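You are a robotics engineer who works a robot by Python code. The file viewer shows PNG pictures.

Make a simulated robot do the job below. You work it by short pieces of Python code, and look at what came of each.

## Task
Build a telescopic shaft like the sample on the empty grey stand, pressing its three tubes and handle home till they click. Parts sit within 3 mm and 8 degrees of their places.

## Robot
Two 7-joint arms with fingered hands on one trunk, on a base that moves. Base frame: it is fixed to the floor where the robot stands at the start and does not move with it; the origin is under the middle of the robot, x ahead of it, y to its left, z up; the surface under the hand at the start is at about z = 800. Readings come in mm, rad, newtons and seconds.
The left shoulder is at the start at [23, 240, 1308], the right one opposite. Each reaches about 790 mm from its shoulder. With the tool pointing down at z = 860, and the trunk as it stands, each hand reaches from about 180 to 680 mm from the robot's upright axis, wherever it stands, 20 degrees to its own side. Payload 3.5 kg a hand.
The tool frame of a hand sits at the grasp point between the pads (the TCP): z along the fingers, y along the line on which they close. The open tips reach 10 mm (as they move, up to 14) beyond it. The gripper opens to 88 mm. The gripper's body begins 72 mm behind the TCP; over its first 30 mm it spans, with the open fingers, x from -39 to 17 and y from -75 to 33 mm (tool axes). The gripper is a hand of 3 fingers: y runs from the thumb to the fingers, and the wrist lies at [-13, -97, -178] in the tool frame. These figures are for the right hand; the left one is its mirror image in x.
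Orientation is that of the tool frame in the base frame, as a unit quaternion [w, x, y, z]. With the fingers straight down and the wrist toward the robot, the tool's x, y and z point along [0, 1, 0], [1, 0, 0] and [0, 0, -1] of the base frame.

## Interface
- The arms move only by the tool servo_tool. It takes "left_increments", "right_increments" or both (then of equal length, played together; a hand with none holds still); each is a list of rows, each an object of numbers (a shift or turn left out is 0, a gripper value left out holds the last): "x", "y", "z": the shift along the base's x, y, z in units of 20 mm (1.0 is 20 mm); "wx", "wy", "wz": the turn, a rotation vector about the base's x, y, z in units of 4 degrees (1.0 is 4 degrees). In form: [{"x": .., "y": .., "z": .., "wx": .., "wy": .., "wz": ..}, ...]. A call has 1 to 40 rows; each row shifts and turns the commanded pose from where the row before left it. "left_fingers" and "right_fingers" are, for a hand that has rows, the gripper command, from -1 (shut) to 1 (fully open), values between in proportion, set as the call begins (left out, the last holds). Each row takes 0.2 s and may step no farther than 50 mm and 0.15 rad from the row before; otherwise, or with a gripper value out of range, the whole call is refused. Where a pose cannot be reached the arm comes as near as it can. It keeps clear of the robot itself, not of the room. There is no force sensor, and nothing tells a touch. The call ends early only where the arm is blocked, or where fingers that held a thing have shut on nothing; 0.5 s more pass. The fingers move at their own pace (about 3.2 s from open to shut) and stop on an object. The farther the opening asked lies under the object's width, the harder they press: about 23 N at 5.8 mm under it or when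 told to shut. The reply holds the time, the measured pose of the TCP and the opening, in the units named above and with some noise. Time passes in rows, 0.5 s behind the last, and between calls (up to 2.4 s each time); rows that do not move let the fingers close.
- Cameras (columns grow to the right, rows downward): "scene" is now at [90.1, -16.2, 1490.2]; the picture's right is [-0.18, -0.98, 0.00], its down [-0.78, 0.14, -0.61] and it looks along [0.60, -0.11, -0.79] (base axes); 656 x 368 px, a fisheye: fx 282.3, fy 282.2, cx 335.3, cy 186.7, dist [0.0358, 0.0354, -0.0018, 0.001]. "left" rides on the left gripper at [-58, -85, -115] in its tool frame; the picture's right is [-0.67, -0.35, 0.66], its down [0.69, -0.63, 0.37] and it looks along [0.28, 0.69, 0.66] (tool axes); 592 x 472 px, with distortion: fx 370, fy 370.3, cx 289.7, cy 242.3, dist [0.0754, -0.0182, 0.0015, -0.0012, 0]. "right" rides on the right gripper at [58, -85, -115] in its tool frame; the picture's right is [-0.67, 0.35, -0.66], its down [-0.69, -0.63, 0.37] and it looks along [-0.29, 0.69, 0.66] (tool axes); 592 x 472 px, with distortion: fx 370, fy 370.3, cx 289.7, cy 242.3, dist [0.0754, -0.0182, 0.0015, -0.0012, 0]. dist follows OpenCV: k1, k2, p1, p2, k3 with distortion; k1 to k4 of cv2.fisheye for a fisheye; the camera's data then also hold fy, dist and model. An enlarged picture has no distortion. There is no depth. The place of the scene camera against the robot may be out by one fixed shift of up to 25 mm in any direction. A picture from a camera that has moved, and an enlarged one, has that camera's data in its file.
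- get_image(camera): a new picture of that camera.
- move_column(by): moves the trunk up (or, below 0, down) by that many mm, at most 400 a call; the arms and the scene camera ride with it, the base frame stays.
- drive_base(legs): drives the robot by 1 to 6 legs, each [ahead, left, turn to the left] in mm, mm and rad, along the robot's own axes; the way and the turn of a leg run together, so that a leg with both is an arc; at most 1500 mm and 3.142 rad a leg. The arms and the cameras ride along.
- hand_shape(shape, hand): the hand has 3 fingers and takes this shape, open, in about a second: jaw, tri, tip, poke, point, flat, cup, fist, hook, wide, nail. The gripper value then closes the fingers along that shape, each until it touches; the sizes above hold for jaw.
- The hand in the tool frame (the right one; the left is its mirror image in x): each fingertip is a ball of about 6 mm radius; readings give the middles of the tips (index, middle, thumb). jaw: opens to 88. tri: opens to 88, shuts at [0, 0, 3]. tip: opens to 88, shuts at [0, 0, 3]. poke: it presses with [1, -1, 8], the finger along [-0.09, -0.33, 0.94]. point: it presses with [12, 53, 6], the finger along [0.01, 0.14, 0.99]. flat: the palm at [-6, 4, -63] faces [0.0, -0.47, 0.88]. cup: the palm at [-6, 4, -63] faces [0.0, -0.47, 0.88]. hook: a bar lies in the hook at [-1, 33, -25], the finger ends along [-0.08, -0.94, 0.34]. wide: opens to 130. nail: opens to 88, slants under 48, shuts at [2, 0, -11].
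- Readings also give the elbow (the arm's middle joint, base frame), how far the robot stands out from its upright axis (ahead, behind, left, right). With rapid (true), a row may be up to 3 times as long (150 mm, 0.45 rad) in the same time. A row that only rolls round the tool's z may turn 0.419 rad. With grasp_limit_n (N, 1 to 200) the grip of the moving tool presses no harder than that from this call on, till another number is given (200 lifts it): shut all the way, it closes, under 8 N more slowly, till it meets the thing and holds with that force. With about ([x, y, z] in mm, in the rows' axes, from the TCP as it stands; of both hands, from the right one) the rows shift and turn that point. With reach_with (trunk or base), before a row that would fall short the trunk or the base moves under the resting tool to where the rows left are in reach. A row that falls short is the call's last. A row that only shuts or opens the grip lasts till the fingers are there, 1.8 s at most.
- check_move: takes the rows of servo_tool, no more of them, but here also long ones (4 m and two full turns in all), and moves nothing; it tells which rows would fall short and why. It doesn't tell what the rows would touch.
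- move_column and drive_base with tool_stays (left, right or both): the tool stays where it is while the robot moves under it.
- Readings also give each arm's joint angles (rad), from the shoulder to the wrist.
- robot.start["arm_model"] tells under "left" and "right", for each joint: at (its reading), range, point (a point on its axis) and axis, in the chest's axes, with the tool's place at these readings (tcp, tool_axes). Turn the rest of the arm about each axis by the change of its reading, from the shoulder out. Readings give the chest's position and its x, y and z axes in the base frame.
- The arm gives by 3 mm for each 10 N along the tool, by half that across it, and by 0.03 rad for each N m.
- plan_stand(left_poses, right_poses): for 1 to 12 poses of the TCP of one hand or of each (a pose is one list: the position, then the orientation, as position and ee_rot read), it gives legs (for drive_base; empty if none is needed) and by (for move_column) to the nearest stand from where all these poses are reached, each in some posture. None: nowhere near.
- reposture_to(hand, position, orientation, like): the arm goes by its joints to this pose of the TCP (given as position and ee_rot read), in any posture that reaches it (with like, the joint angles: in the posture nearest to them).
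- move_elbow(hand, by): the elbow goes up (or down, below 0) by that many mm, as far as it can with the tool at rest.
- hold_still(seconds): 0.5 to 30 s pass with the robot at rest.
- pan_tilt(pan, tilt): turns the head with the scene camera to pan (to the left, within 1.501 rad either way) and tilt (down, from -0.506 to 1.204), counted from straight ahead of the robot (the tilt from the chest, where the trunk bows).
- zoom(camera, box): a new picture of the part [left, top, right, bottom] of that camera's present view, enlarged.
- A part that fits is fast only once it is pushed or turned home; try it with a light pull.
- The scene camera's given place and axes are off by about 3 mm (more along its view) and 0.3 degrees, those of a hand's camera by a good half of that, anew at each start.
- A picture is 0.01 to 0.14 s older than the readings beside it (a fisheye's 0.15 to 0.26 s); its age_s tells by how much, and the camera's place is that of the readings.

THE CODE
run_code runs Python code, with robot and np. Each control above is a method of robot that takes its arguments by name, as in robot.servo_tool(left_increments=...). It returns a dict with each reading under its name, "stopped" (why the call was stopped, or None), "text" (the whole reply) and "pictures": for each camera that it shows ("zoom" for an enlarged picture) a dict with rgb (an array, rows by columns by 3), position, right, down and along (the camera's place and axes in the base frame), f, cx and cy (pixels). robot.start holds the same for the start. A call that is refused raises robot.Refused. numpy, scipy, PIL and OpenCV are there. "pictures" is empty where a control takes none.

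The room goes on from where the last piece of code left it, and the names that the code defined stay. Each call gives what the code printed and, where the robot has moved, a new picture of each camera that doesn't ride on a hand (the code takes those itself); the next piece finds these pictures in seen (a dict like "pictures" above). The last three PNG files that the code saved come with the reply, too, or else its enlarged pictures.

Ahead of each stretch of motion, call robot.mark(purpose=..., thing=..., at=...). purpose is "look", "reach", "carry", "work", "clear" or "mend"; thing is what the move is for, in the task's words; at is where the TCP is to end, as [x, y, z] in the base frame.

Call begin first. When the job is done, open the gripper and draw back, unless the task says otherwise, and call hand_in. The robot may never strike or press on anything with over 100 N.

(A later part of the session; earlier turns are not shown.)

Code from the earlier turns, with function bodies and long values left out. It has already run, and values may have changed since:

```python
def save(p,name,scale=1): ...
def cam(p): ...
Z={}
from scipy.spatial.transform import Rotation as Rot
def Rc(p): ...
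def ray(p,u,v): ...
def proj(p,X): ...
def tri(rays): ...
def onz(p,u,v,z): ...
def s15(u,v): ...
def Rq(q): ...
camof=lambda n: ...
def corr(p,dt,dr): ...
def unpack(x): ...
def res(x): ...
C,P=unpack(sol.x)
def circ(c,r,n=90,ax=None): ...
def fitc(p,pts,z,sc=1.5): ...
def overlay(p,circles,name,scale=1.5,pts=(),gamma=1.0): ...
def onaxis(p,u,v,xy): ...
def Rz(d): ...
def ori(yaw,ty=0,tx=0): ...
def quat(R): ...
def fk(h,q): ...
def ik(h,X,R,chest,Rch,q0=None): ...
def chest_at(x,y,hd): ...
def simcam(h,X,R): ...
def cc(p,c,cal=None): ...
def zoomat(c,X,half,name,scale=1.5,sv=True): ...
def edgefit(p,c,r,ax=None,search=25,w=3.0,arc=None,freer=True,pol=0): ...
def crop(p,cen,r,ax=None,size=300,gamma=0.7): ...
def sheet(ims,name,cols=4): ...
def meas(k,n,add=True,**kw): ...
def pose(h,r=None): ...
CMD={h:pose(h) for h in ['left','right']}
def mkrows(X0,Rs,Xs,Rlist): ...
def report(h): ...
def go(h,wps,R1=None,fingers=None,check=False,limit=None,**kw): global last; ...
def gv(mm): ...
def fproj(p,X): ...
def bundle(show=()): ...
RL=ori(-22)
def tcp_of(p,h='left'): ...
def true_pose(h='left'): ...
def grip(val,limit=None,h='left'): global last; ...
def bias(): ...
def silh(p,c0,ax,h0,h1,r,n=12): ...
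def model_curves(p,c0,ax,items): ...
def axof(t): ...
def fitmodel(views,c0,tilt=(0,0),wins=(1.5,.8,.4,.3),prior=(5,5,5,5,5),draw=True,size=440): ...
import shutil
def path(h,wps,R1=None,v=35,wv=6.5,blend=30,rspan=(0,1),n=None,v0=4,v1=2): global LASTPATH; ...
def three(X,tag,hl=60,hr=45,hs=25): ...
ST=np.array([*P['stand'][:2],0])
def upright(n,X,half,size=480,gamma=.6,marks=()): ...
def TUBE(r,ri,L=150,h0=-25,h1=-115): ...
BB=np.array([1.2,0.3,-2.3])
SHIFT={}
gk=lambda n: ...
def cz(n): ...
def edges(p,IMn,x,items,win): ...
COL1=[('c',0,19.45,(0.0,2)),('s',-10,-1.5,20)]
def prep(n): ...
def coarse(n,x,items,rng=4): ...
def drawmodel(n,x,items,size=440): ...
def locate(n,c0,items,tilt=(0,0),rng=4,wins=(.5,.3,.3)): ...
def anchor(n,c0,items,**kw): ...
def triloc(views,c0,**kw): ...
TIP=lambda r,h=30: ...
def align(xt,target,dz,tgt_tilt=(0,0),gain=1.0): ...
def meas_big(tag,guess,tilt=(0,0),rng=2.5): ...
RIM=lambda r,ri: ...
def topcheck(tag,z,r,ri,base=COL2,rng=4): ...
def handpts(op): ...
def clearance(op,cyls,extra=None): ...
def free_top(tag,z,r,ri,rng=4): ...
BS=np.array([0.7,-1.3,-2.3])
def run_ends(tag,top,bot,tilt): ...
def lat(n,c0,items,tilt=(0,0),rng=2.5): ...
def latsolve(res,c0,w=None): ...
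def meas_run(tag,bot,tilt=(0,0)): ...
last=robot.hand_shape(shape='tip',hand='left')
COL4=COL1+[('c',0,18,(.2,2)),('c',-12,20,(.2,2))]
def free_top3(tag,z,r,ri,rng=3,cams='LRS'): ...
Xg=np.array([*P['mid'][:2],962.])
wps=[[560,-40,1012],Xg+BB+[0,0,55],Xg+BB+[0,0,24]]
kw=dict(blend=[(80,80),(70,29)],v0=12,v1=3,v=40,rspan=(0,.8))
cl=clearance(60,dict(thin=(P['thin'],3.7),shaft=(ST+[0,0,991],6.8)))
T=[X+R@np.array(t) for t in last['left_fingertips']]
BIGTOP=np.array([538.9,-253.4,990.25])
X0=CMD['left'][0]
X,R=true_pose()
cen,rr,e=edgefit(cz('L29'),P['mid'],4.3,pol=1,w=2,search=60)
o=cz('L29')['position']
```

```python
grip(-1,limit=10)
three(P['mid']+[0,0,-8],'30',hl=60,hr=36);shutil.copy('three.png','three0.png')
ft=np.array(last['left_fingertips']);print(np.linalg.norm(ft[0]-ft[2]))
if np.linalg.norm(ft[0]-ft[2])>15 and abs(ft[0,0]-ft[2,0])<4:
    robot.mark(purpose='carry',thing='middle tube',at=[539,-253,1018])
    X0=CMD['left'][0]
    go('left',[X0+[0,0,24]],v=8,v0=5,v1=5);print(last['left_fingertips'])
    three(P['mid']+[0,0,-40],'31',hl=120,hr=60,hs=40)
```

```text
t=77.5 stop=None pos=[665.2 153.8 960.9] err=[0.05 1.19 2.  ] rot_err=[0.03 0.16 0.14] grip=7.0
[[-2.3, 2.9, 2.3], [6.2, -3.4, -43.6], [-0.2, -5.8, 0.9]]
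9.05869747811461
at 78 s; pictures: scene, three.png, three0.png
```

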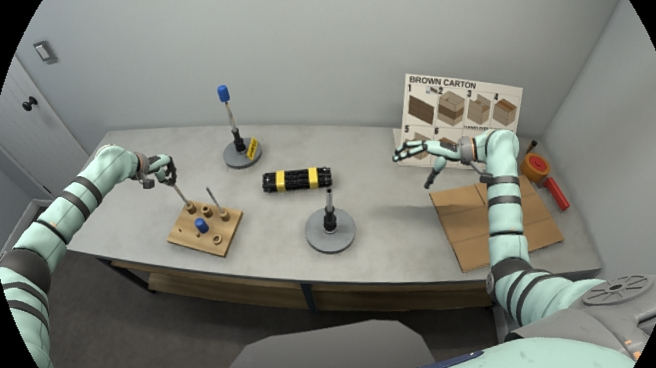

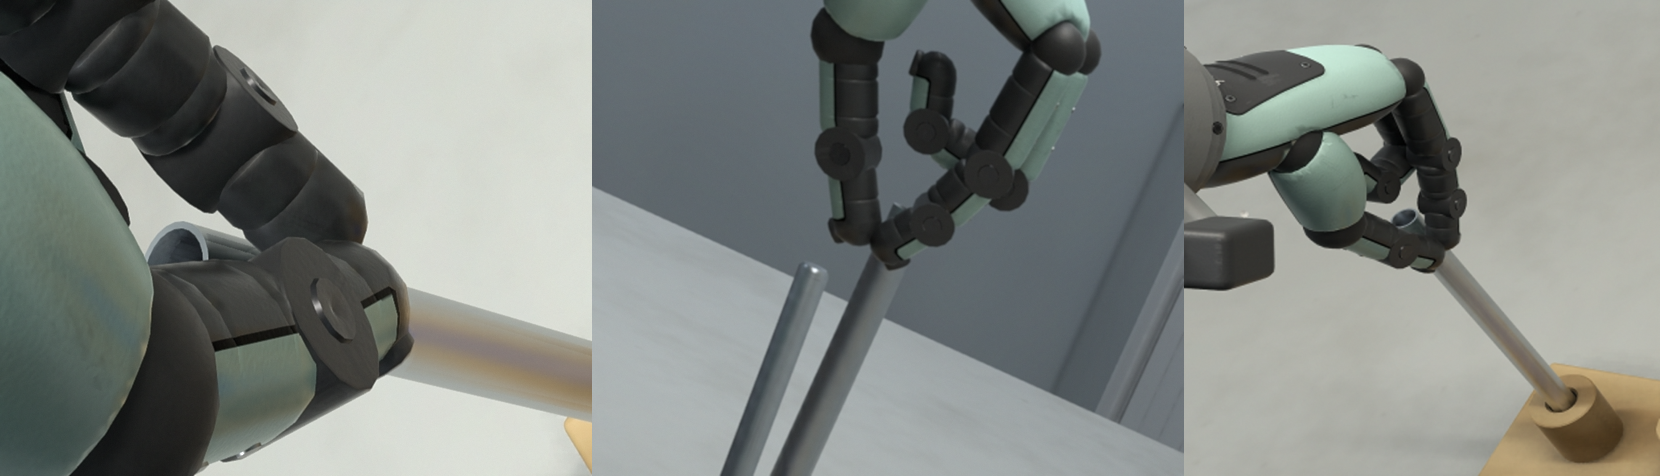

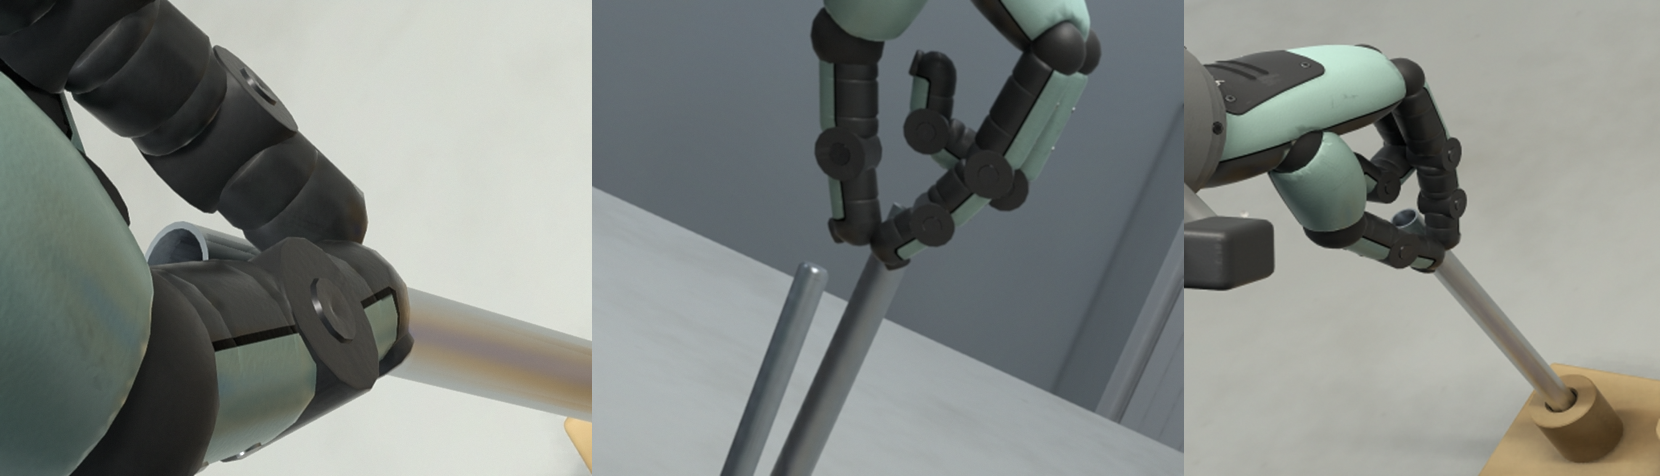

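```python
robot.mark(purpose='mend',thing='middle tube',at=pose('left')[0].round(1).tolist())
grip(gv(19))
X,R=true_pose();print(X)
three(P['mid']+[0,0,-5],'32',hl=60,hr=36)
cen,rr,e=edgefit(cz('L32'),P['mid'],4.3,pol=1,w=2,search=70);o=cz('L32')['position'];print(rr,R.T@(cen-X),R.T@(o+(cen-o)*4.29/rr-X))
```

```text
t=78.6 stop=None pos=[665.2 153.8 960.9] err=[0.05 1.19 2.  ] rot_err=[0.03 0.16 0.14] grip=15.8
[[-0.1, 15.1, 3.8], [7.1, -2.5, -39.3], [0.2, -16.3, 2.7]]
[662.96 154.07 962.56]
4.351662332391061 [-7.46  3.24 -7.7 ] [-8.19  2.03 -9.2 ]
at 79 s; pictures: scene, three.png
```

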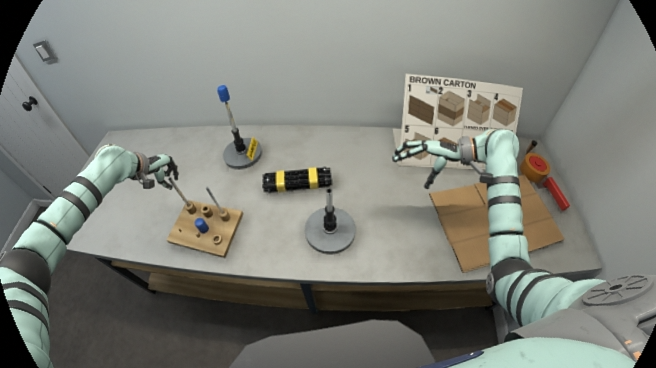

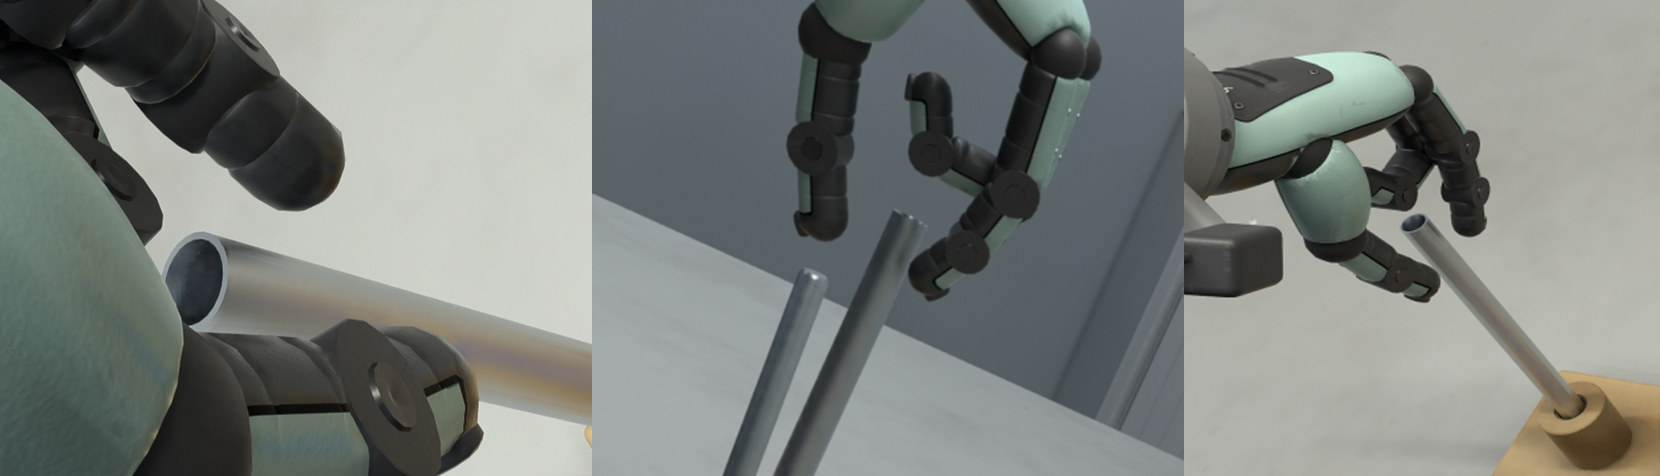

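```python
X,R=true_pose();print(X)
three(P['mid']+[0,0,-5],'33',hl=60,hr=36)
g=onz(cz('L33'),195,282,970.2)
cen,rr,e=edgefit(cz('L33'),g,4.3,pol=1,w=2,search=15);o=cz('L33')['position'];print(rr,e,R.T@(cen-X),R.T@(o+(cen-o)*4.29/rr-X))
g=onz(cz('S33'),231*656/476,224*656/476,970.2);print(edgefit(cz('S33'),g,4.3,pol=1,w=2,search=10))
print(edgefit(cz('S29'),P['mid'],4.3,pol=1,w=2,search=10))
zoomat('left',P['midsock'],40,'L33s')
```

```text
[662.96 154.07 962.56]
4.231207158903436 0.050458931222620684 [10.14  2.77 -7.63] [11.09  3.96 -6.16]
(array([670.94, 160.99, 970.2 ]), 4.032366433945785, 0.10966889565949378)
(array([664.29, 153.26, 970.23]), 4.28551958596683, 0.03521755003859983)
at 79 s; pictures: three.png, L33s.png
```

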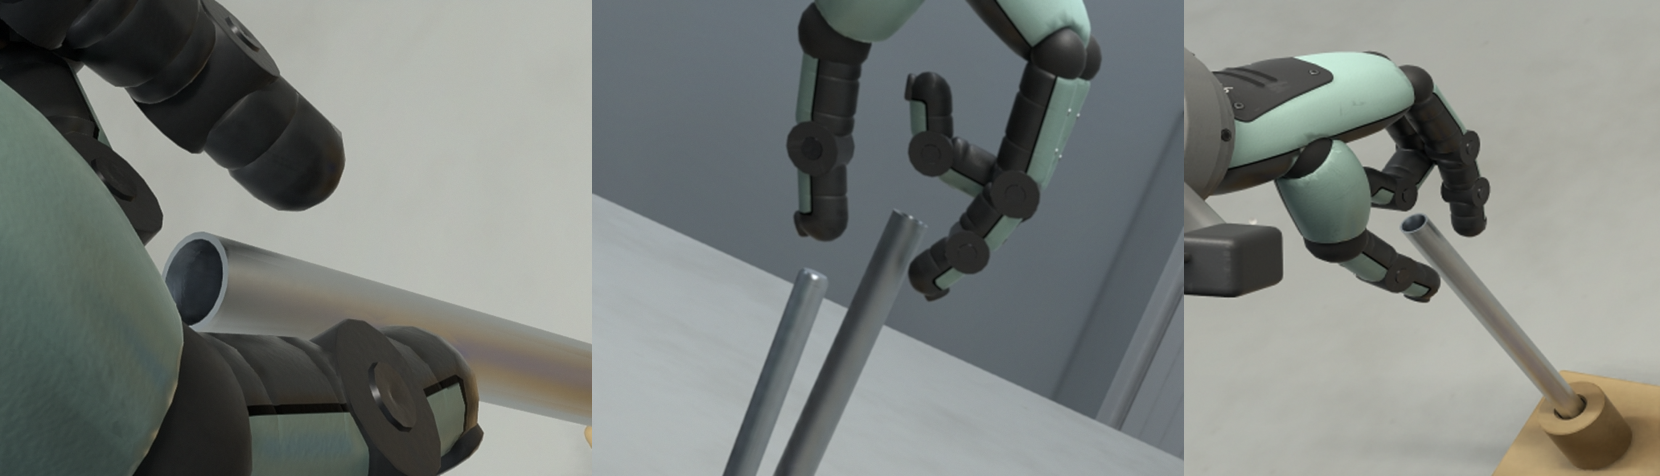

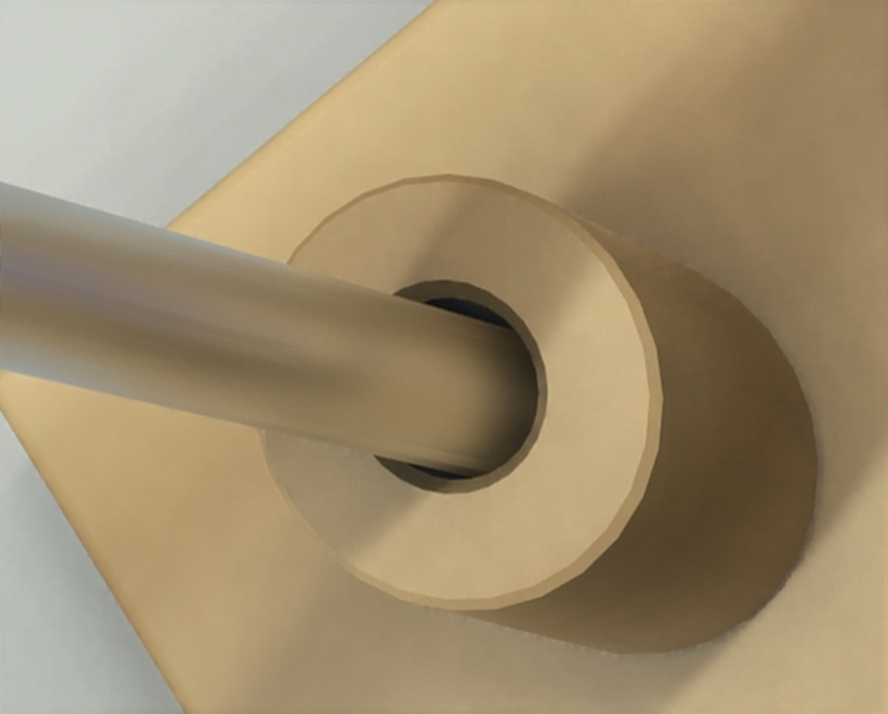

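```python
topoff=R@np.array([10.2,3.1,0]);tl=np.degrees(topoff[:2]/150)
dRt=Rot.from_rotvec(np.cross([0,0,1.],axof(tl))).as_matrix()
X0=CMD['left'][0].copy();Xup=X0.copy()
go('left',[X0+R@np.array([9.65+0.3,2.9+0.3,0])],dRt@RL,n=3);print(last['left_fingertips'])
X,R=true_pose();print(X)
three(P['mid']+topoff+[0,0,-5],'34',hl=60,hr=36)
g=X+R@[0,0,-7.7]
cen,rr,e=edgefit(cz('L34'),g,4.3,ax=axof(tl),pol=1,w=2,search=40);o=cz('L34')['position'];print(rr,e,R.T@(cen-X),R.T@(o+(cen-o)*4.285/rr-X))
```

```text
t=79.7 stop=None pos=[670.6 160.2 961.4] err=[-1.23 -0.45  2.49] rot_err=[-0.24 -0.15  0.06] grip=15.8
[[-0.1, 15.1, 3.8], [7.1, -2.5, -39.3], [0.2, -16.3, 2.7]]
[672.24 162.04 961.95]
4.274443436358646 0.020076318763965872 [-0.07 -0.83 -7.7 ] [ 0.07 -0.63 -7.44]
at 80 s; pictures: scene, three.png
```

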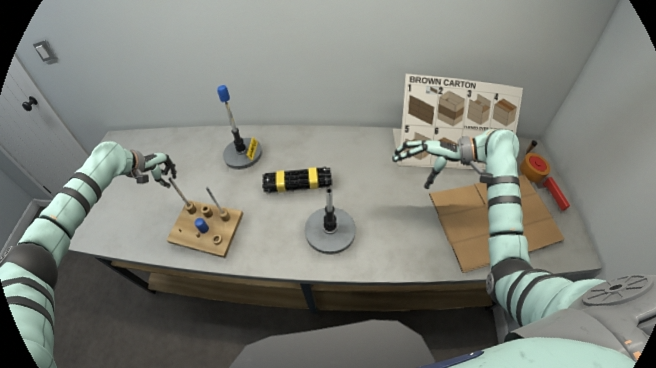

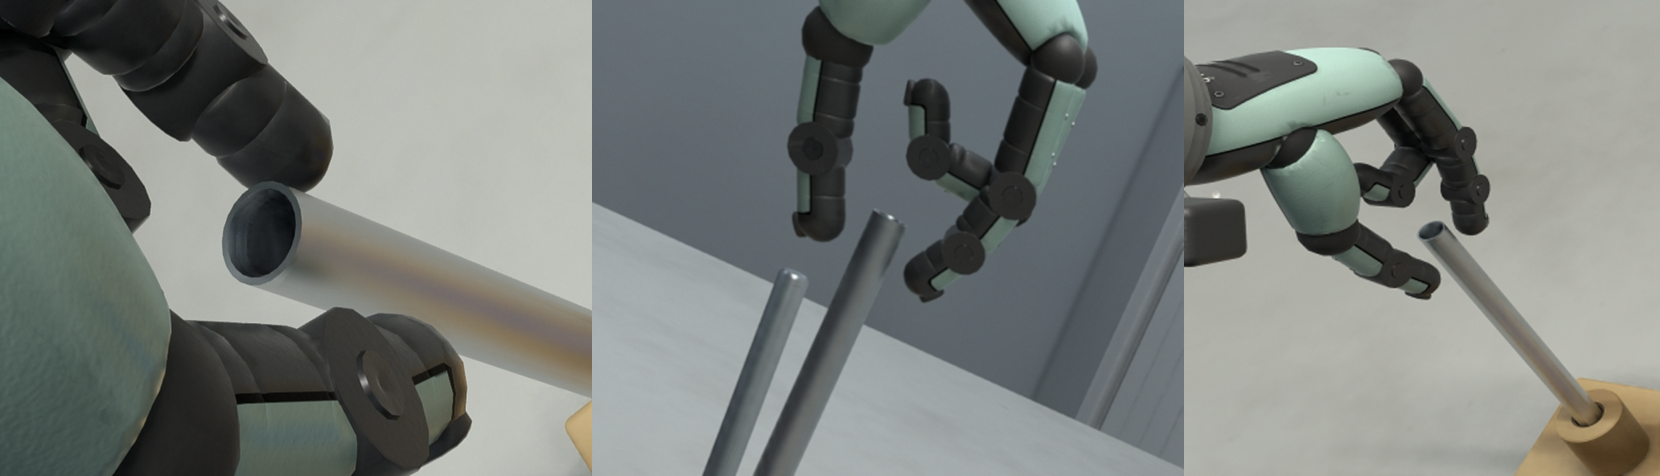

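```python
grip(gv(4),limit=4)
X,R=true_pose();print(X)
three(P['mid']+topoff+[0,0,-8],'35',hl=60,hr=36)
ft=np.array(last['left_fingertips']);print(np.linalg.norm(ft[0]-ft[2]))
def inhand(n,ri,z=-7.7,tl=(0,0)):
    X,R=tcp_of(Z[n]);p=cc(Z[n],'left');cen,rr,e=edgefit(p,X+R@[0,0,z],ri,ax=axof(tl),pol=1,w=2,search=35);o=p['position'];print('in hand',round(rr,3),round(e,3),R.T@(cen-X),R.T@(o+(cen-o)*ri/rr-X))
inhand('L35',4.285,tl=tl)
```

```text
t=80.6 stop=None pos=[670.5 160.1 961.4] err=[-1.33 -0.55  2.49] rot_err=[-0.15 -0.08  0.05] grip=6.2
[[-1.6, 8.2, 4.4], [7.3, -3.1, -43.4], [0.1, -10.6, 2.2]]
[672.12 161.92 961.82]
19.00447315765422
in hand 4.318 0.022 [ 0.14 -1.79 -7.71] [-0.3  -2.4  -8.51]
at 81 s; pictures: scene, three.png
```

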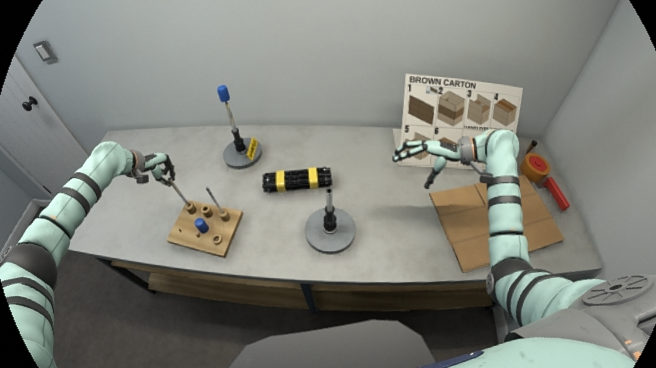

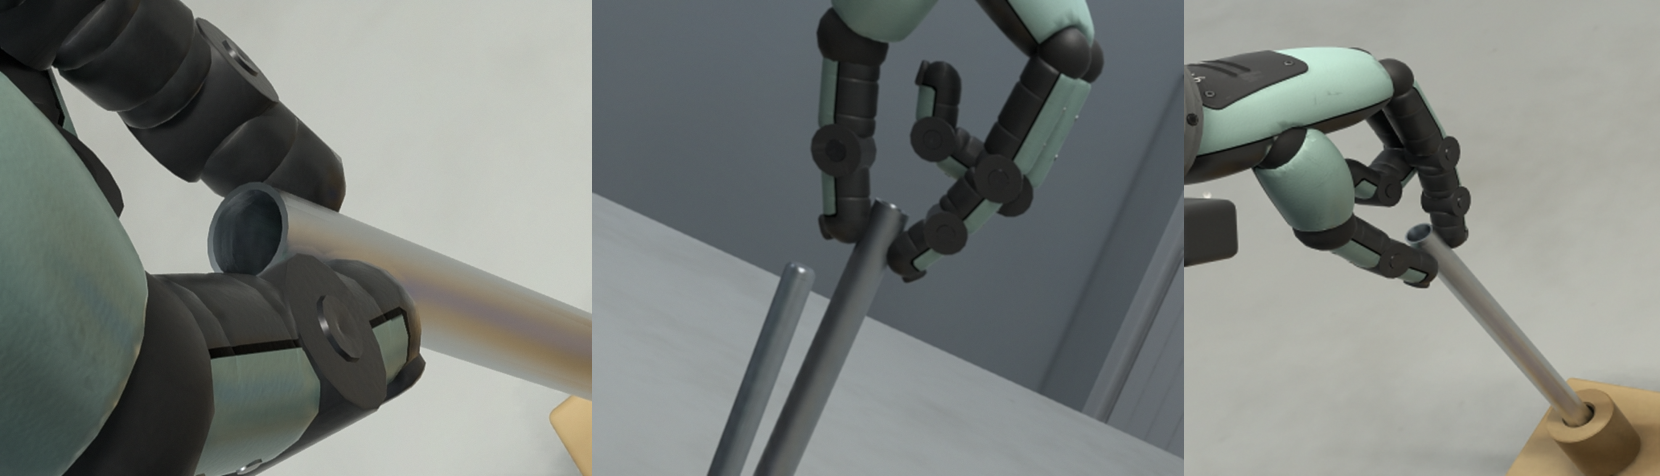

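```python
robot.mark(purpose='carry',thing='middle tube',at=[539,-253,1018])
Xu=Xup+RL@[0.3,1.3,0]
go('left',[Xu+[0,0,6],Xu+[0,0,21]],RL,v=7,v0=4,v1=4,blend=5,rspan=(0,.5));print(last['left_fingertips'])
X,R=true_pose();print(X)
three(X+[0,0,3],'36',hl=60,hr=36);inhand('L36',4.285);shutil.copy('three.png','three0.png')
three(P['mid']+[0,0,-60],'36w',hl=120,hr=60,hs=40)
```

```text
t=82.0 stop=None pos=[665.4 152.7 983.6] err=[-1.07  0.3   3.7 ] rot_err=[-0.19 -0.13  0.08] grip=6.3
[[-1.6, 8.2, 4.4], [7.2, -2.3, -45.6], [0.1, -10.6, 2.2]]
[666.52 151.96 983.43]
in hand 4.298 0.024 [-0.22 -1.47 -7.7 ] [-0.4  -1.72 -8.02]
at 82 s; pictures: scene, three0.png, three.png
```

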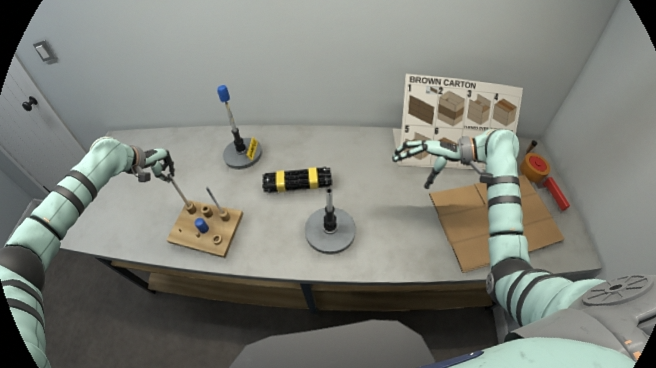

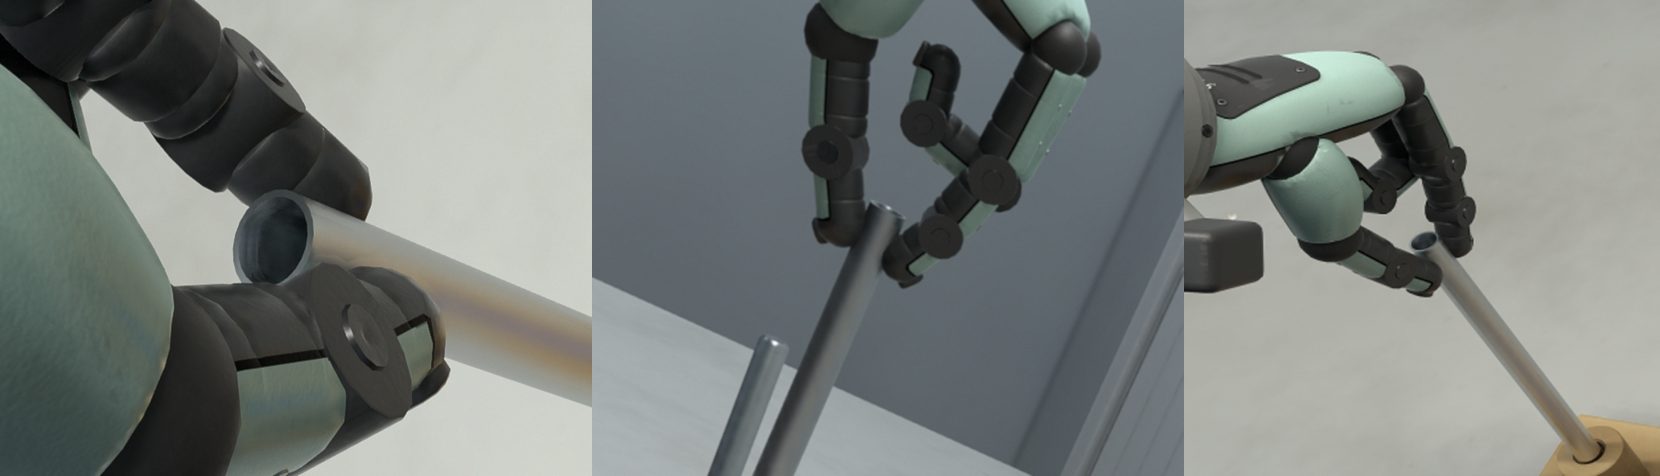

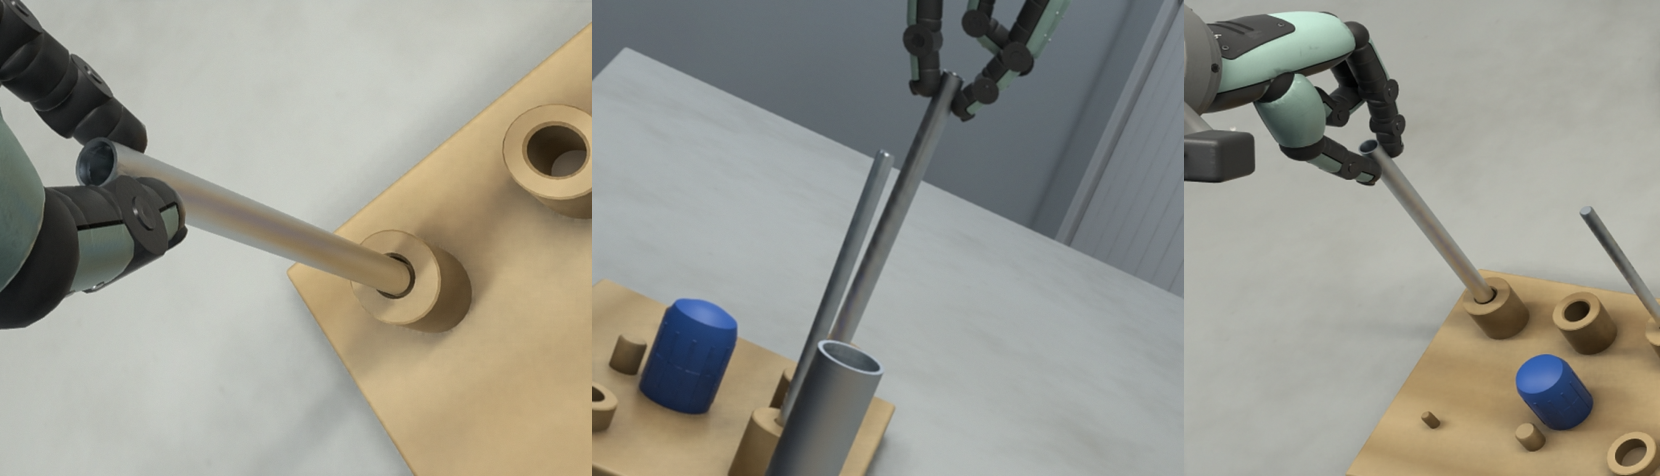

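```python
X0=CMD['left'][0]
Xh=np.r_[BIGTOP[:2],990.25+142.5+8]-RL@[-0.3,-1.4,0]+BS
wps=[np.r_[X0[:2],1152],np.r_[Xh[:2],1154],Xh]
kw=dict(blend=[(148,110),(70,15)],v0=5,v1=1.5,v=28)
rows=path('left',wps,**kw)[0];print(np.array(LASTPATH[0]).round());t=robot.check_move(left_increments=rows+[{'z':-1.3}]*5)['text'];print(t)
Xs=np.array(LASTPATH[0]);near=np.linalg.norm(Xs[:,:2]-P['thin'][:2],axis=1)<50;print((Xs[near,2]-141-970).min())
assert t.startswith('every row') and (Xs[near,2]-141-970).min()>15
go('left',wps,**kw);print(last['left_fingertips'],last['left_joint angles'])
```

```text
[[ 666.  152.  986.]
 [ 666.  152.  997.]
 [ 666.  152. 1014.]
 [ 666.  151. 1040.]
 [ 665.  146. 1067.]
 [ 662.  138. 1093.]
 [ 658.  125. 1117.]
 [ 652.  105. 1136.]
 [ 645.   81. 1147.]
 [ 637.   56. 1152.]
 [ 629.   29. 1153.]
 [ 620.    3. 1153.]
 [ 612.  -24. 1153.]
 [ 604.  -50. 1153.]
 [ 596.  -76. 1153.]
 [ 588. -103. 1153.]
 [ 580. -129. 1153.]
 [ 572. -156. 1154.]
 [ 563. -182. 1154.]
 [ 555. -208. 1153.]
 [ 549. -229. 1152.]
 [ 545. -242. 1149.]
 [ 543. -250. 1146.]
 [ 541. -253. 1143.]
 [ 541. -255. 1140.]
 [ 541. -255. 1138.]]
every row is in reach
left fingertips at the last pose, as now bent (base frame): [[548.0, -258.0, 1007.0], [540.0, -247.0, 1057.0], [531.0, -251.0, 1009.0]]
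36.39305438569454
t=88.3 stop=None pos=[ 541.5 -254.7 1141. ] err=[0.49 0.25 2.55] rot_err=[-0.09 -0.06  0.08] grip=6.6
[[-1.6, 8.2, 4.4], [7.2, -2.3, -45.6], [-0.8, -10.9, 2.0]] [1.445, 0.478, -1.183, 1.754, 1.408, -1.667, 1.695]
at 88 s; pictures: scene
```

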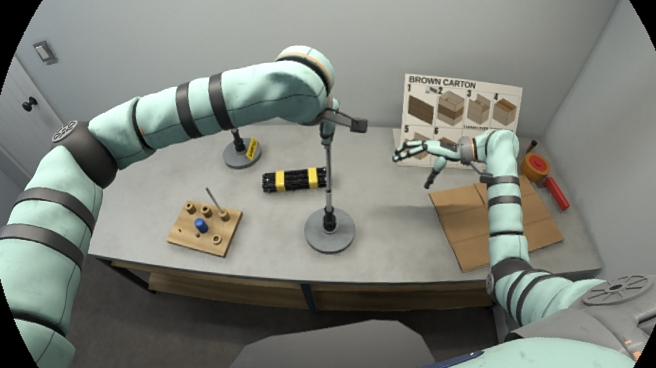

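```python
X,R=true_pose();print(X)
three(BIGTOP+[0,0,8],'37',hl=45,hr=45,hs=25)
zoomat('left',X+[0,0,3],60,'L37h',sv=False);inhand('L37h',4.285)
r=robot.get_image(camera='right');save(r['pictures']['right'],'right.png')
```

```text
[ 539.74 -253.94 1140.65]
in hand 4.095 0.057 [-0.52 -1.62 -7.7 ] [ 2.16  2.13 -2.8 ]
at 88 s; pictures: three.png, right.png
```

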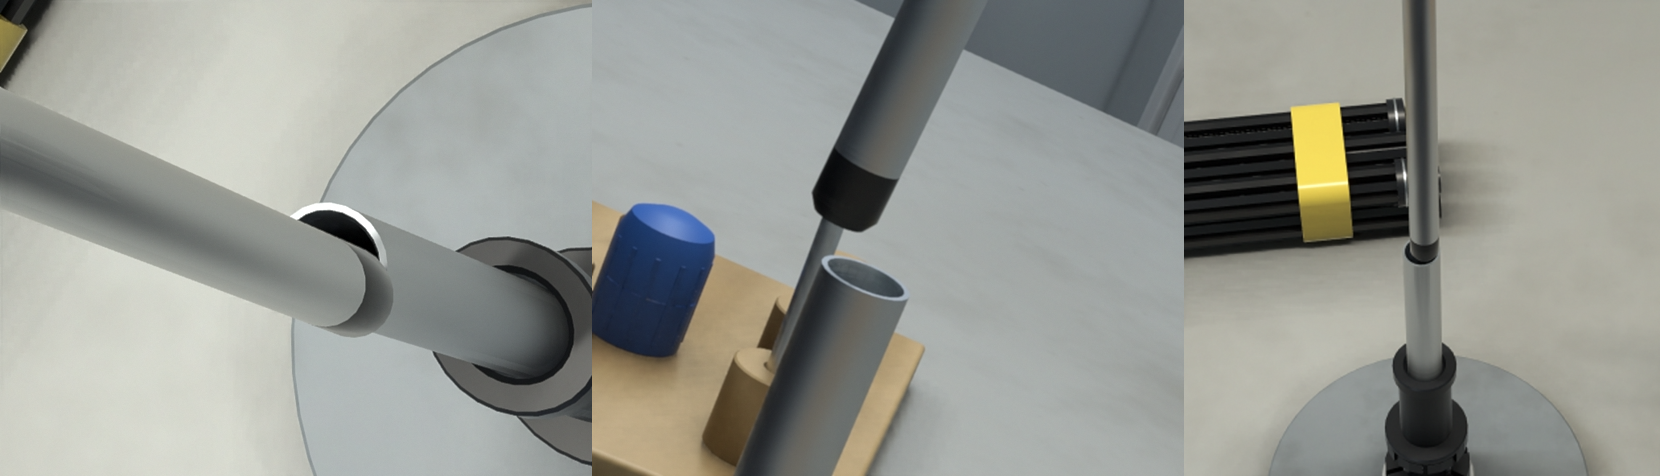

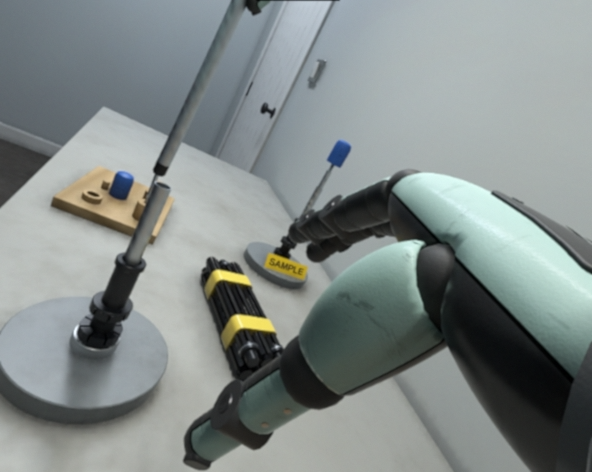

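```python
TIPM=lambda r,h=25:[('c',0,r,(.15,2)),('c',-7,r,(.15,2)),('s',-6,h,r)]
def meas_tube(tag,mouth,ro,ri,r,guess,tilt=(0,0),rng=3,take=True):
    if take:
        three(mouth+[0,0,8],tag,hl=45,hr=45,hs=25)
        zoomat('left',mouth+[0,0,70],90,'L'+tag+'w',sv=False);zoomat('scene',mouth+[0,0,70],28,'S'+tag+'w',sv=False);zoomat('right',mouth+[0,0,65],75,'R'+tag+'w',sv=False)
    MO=[('c',0,ro,(-.2,2)),('c',0,ri,(-.2,2)),('s',-25,-2,ro)]
    ims=[anchor(c+tag,mouth,MO,rng=3) for c in 'LRS']
    res=[lat(c+tag,guess,TIPM(r,14) if c!='R' else [('c',0,r,(.15,2)),('s',-6,14,r)],tilt,rng) for c in 'LRS']
    sheet(ims+[q[3] for q in res],'fit0.png',3)
    rays=[(cz(c+tag)['position'],(q[2]-cz(c+tag)['position'])/np.linalg.norm(q[2]-cz(c+tag)['position'])) for c,q in zip('LRS',res)]
    tp,e=tri(rays[:2]);t3,e3=tri(rays);print('LR',tp-mouth,np.array(e),'LRS',t3-mouth,np.array(e3))
    X,R=tcp_of(Z['L'+tag]);g=X+SHIFT[gk('L'+tag)]+R@[-0.4,-1.5,3];a=g-tp;t0=np.degrees(np.arctan(a[:2]/a[2]));print('tilt by grip',t0)
    up=tp+axof(t0)*85;r2=[lat(c+tag+'w',up,[('s',-15,15,r)],tuple(t0),2) for c in 'LRS'];u=latsolve(r2,up);t1=np.degrees((u-tp[:2])/85);print('tilt by sides',t1)
    return np.r_[tp,(t0+t1)/2]
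xt=meas_tube('37',BIGTOP,6.8,5.87,5.13,BIGTOP+[-6,0,17],tilt=(2.5,0))
```

```text
locate L37 [-0.88  1.19] 0.031 82
  locate R37 [-0.63 -0.66] 0.053 116
  locate S37 [-0.01 -1.19] 0.08 86
  locate L37 [-0.85  0.1 ] 0.054 85
  locate R37 [-0.36 -0.48] 0.028 71
  locate S37 [0.4  1.54] 0.097 81
LR [-6.28  0.74 17.28] [0.13 0.13] LRS [-6.77  0.28 17.06] [0.63 0.61 1.1 ]
tilt by grip [ 3.01 -0.74]
  locate L37w [-0.23 -0.69] 0.081 44
  locate R37w [0.   2.26] 0.022 27
  locate S37w [ 0.94 -1.5 ] 0.043 48
   lateral resid [ 0.55 -0.21 -0.47]
tilt by sides [ 2.77 -1.02]
at 88 s; pictures: three.png, fit0.png
```

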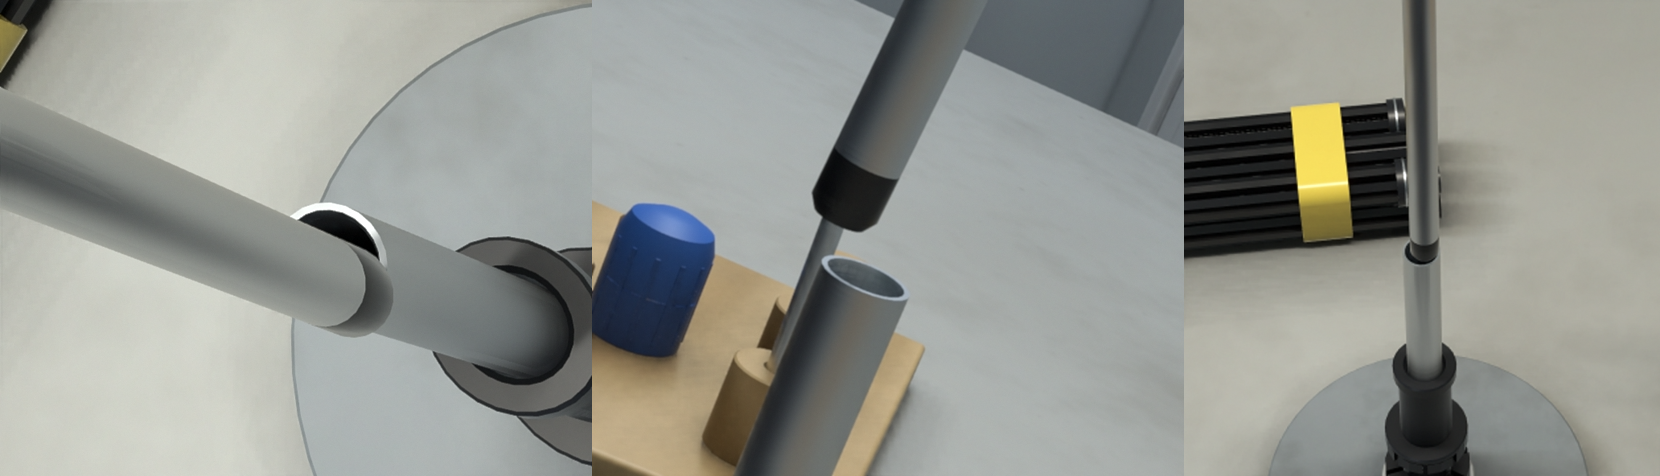

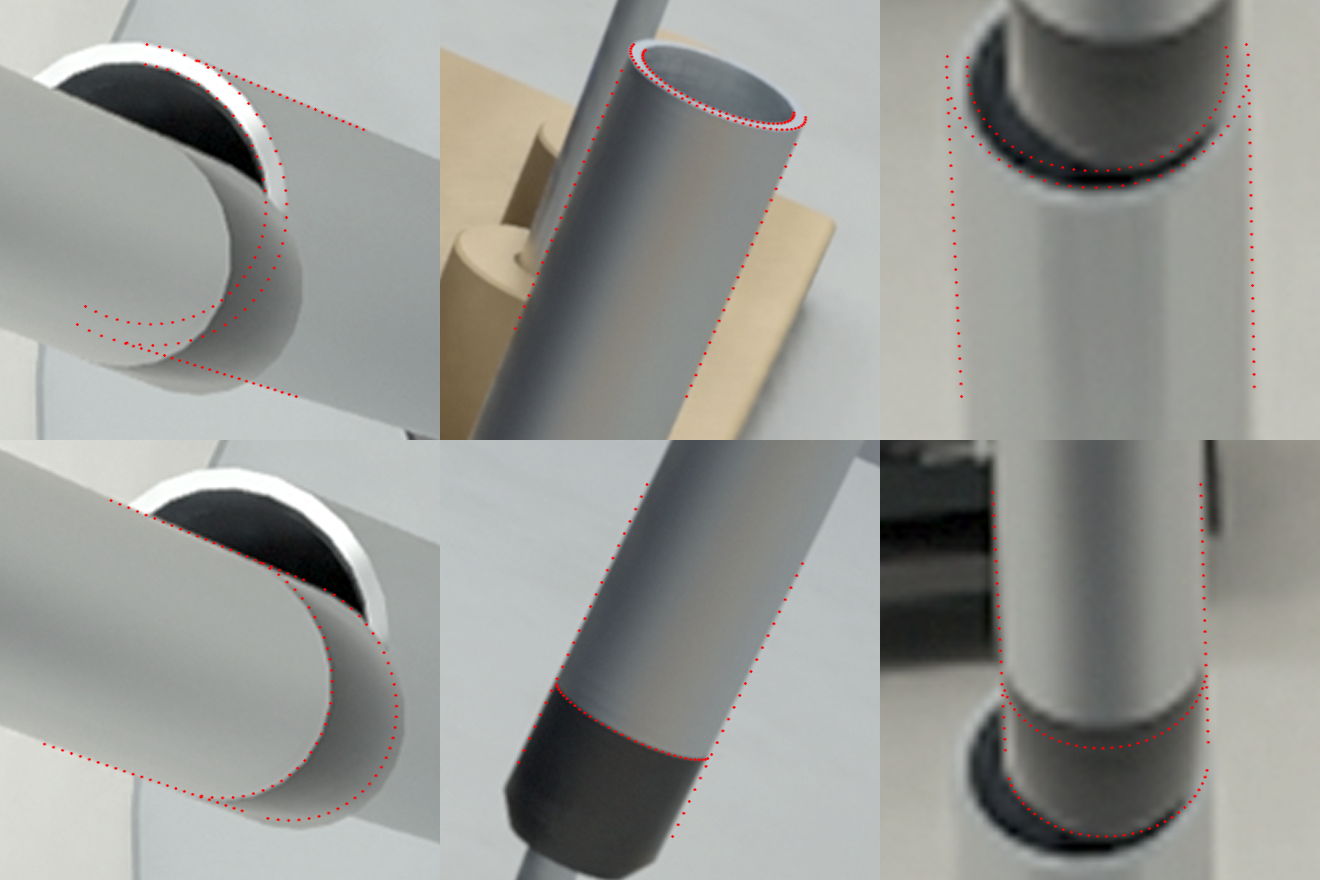

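```python
TIPM=lambda r,h=25:[('c',0,r,(.15,2)),('c',-8,r,(.15,2)),('s',-6,h,r)]
Xn,Rn=align(xt,BIGTOP,-4.5);print(Xn-CMD['left'][0])
go('left',[Xn],Rn,n=4);print(last['left_fingertips'])
xt=meas_tube('38',BIGTOP,6.8,5.87,5.13,BIGTOP+[0,0,12.5],rng=2.5)
```

```text
[-0.44  1.31 -4.31]
t=89.6 stop=None pos=[ 540.5 -253.  1136.9] err=[-0.07  0.64  2.76] rot_err=[-0.02 -0.07 -0.02] grip=6.6
[[-1.6, 8.2, 4.4], [7.2, -2.3, -45.6], [-0.8, -10.9, 2.0]]
  locate L38 [-0.95  1.52] 0.026 125
  locate R38 [-0.67 -0.57] 0.068 121
  locate S38 [ 0.15 -0.46] 0.075 83
  locate L38 [-0.18 -0.13] 0.063 108
  locate R38 [-0.2  -0.58] 0.039 72
  locate S38 [1.09 0.34] 0.076 87
LR [-0.15  0.15 13.08] [0.01 0.01] LRS [-0.5  -0.43 13.17] [0.63 0.17 0.71]
tilt by grip [0.64 0.18]
  locate L38w [-0.21  0.93] 0.034 48
  locate R38w [-0.15 -0.48] 0.02 27
  locate S38w [ 0.52 -2.62] 0.048 48
   lateral resid [ 0.32 -0.11 -0.28]
tilt by sides [0.41 0.05]
at 90 s; pictures: scene, three.png, fit0.png
```

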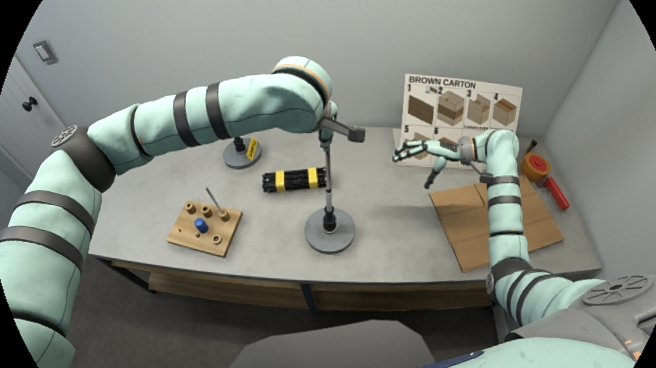

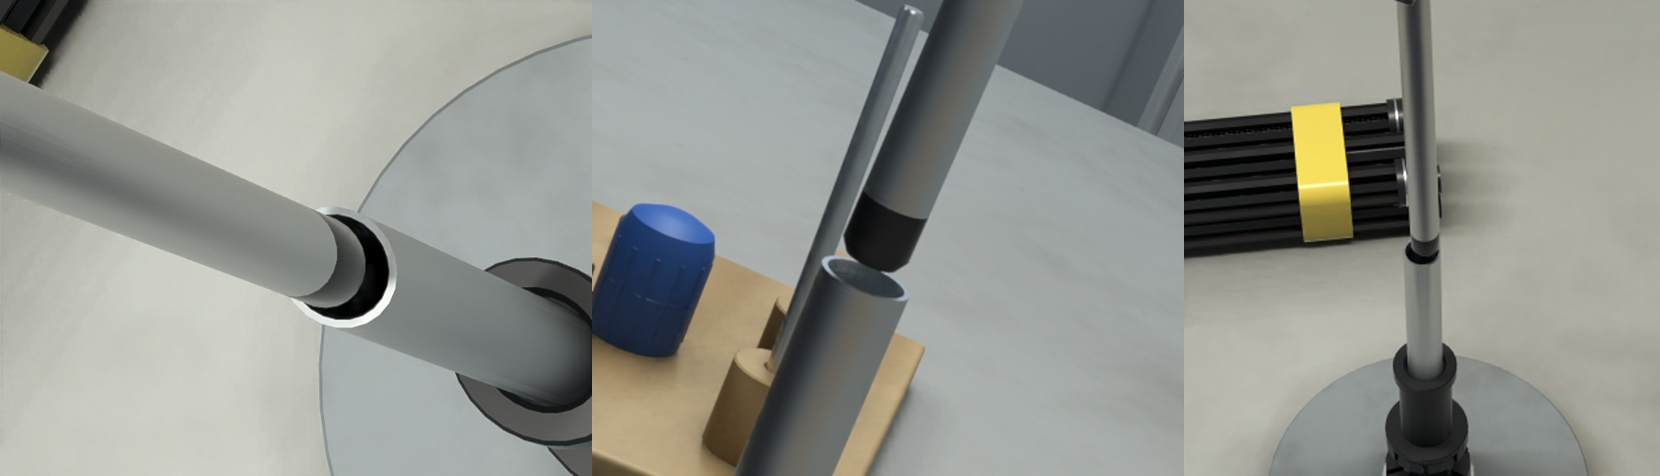

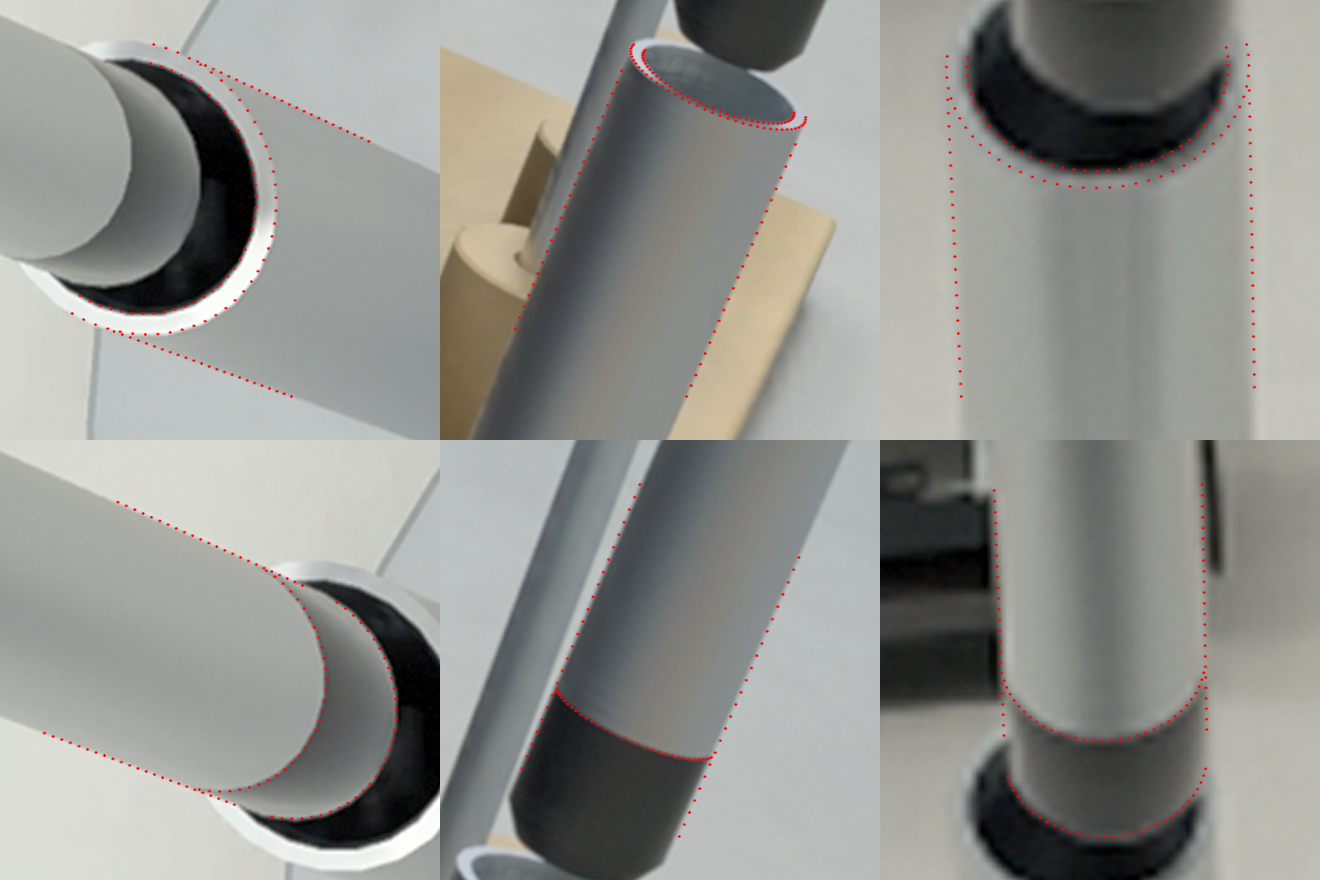

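```python
X0=CMD['left'][0]
go('left',[X0+[0.2,0.2,-10]],n=3);print(last['left_fingertips'])
X,R=true_pose();print(X)
three(BIGTOP+[0,0,8],'39',hl=45,hr=45,hs=25)
```

```text
t=90.4 stop=None pos=[ 539.7 -253.5 1127. ] err=[-1.07 -0.06  2.86] rot_err=[0.1  0.15 0.14] grip=6.6
[[-1.6, 8.2, 4.4], [7.2, -2.3, -45.6], [-0.8, -10.9, 2.0]]
[ 541.02 -252.03 1127.47]
at 90 s; pictures: scene, three.png
```

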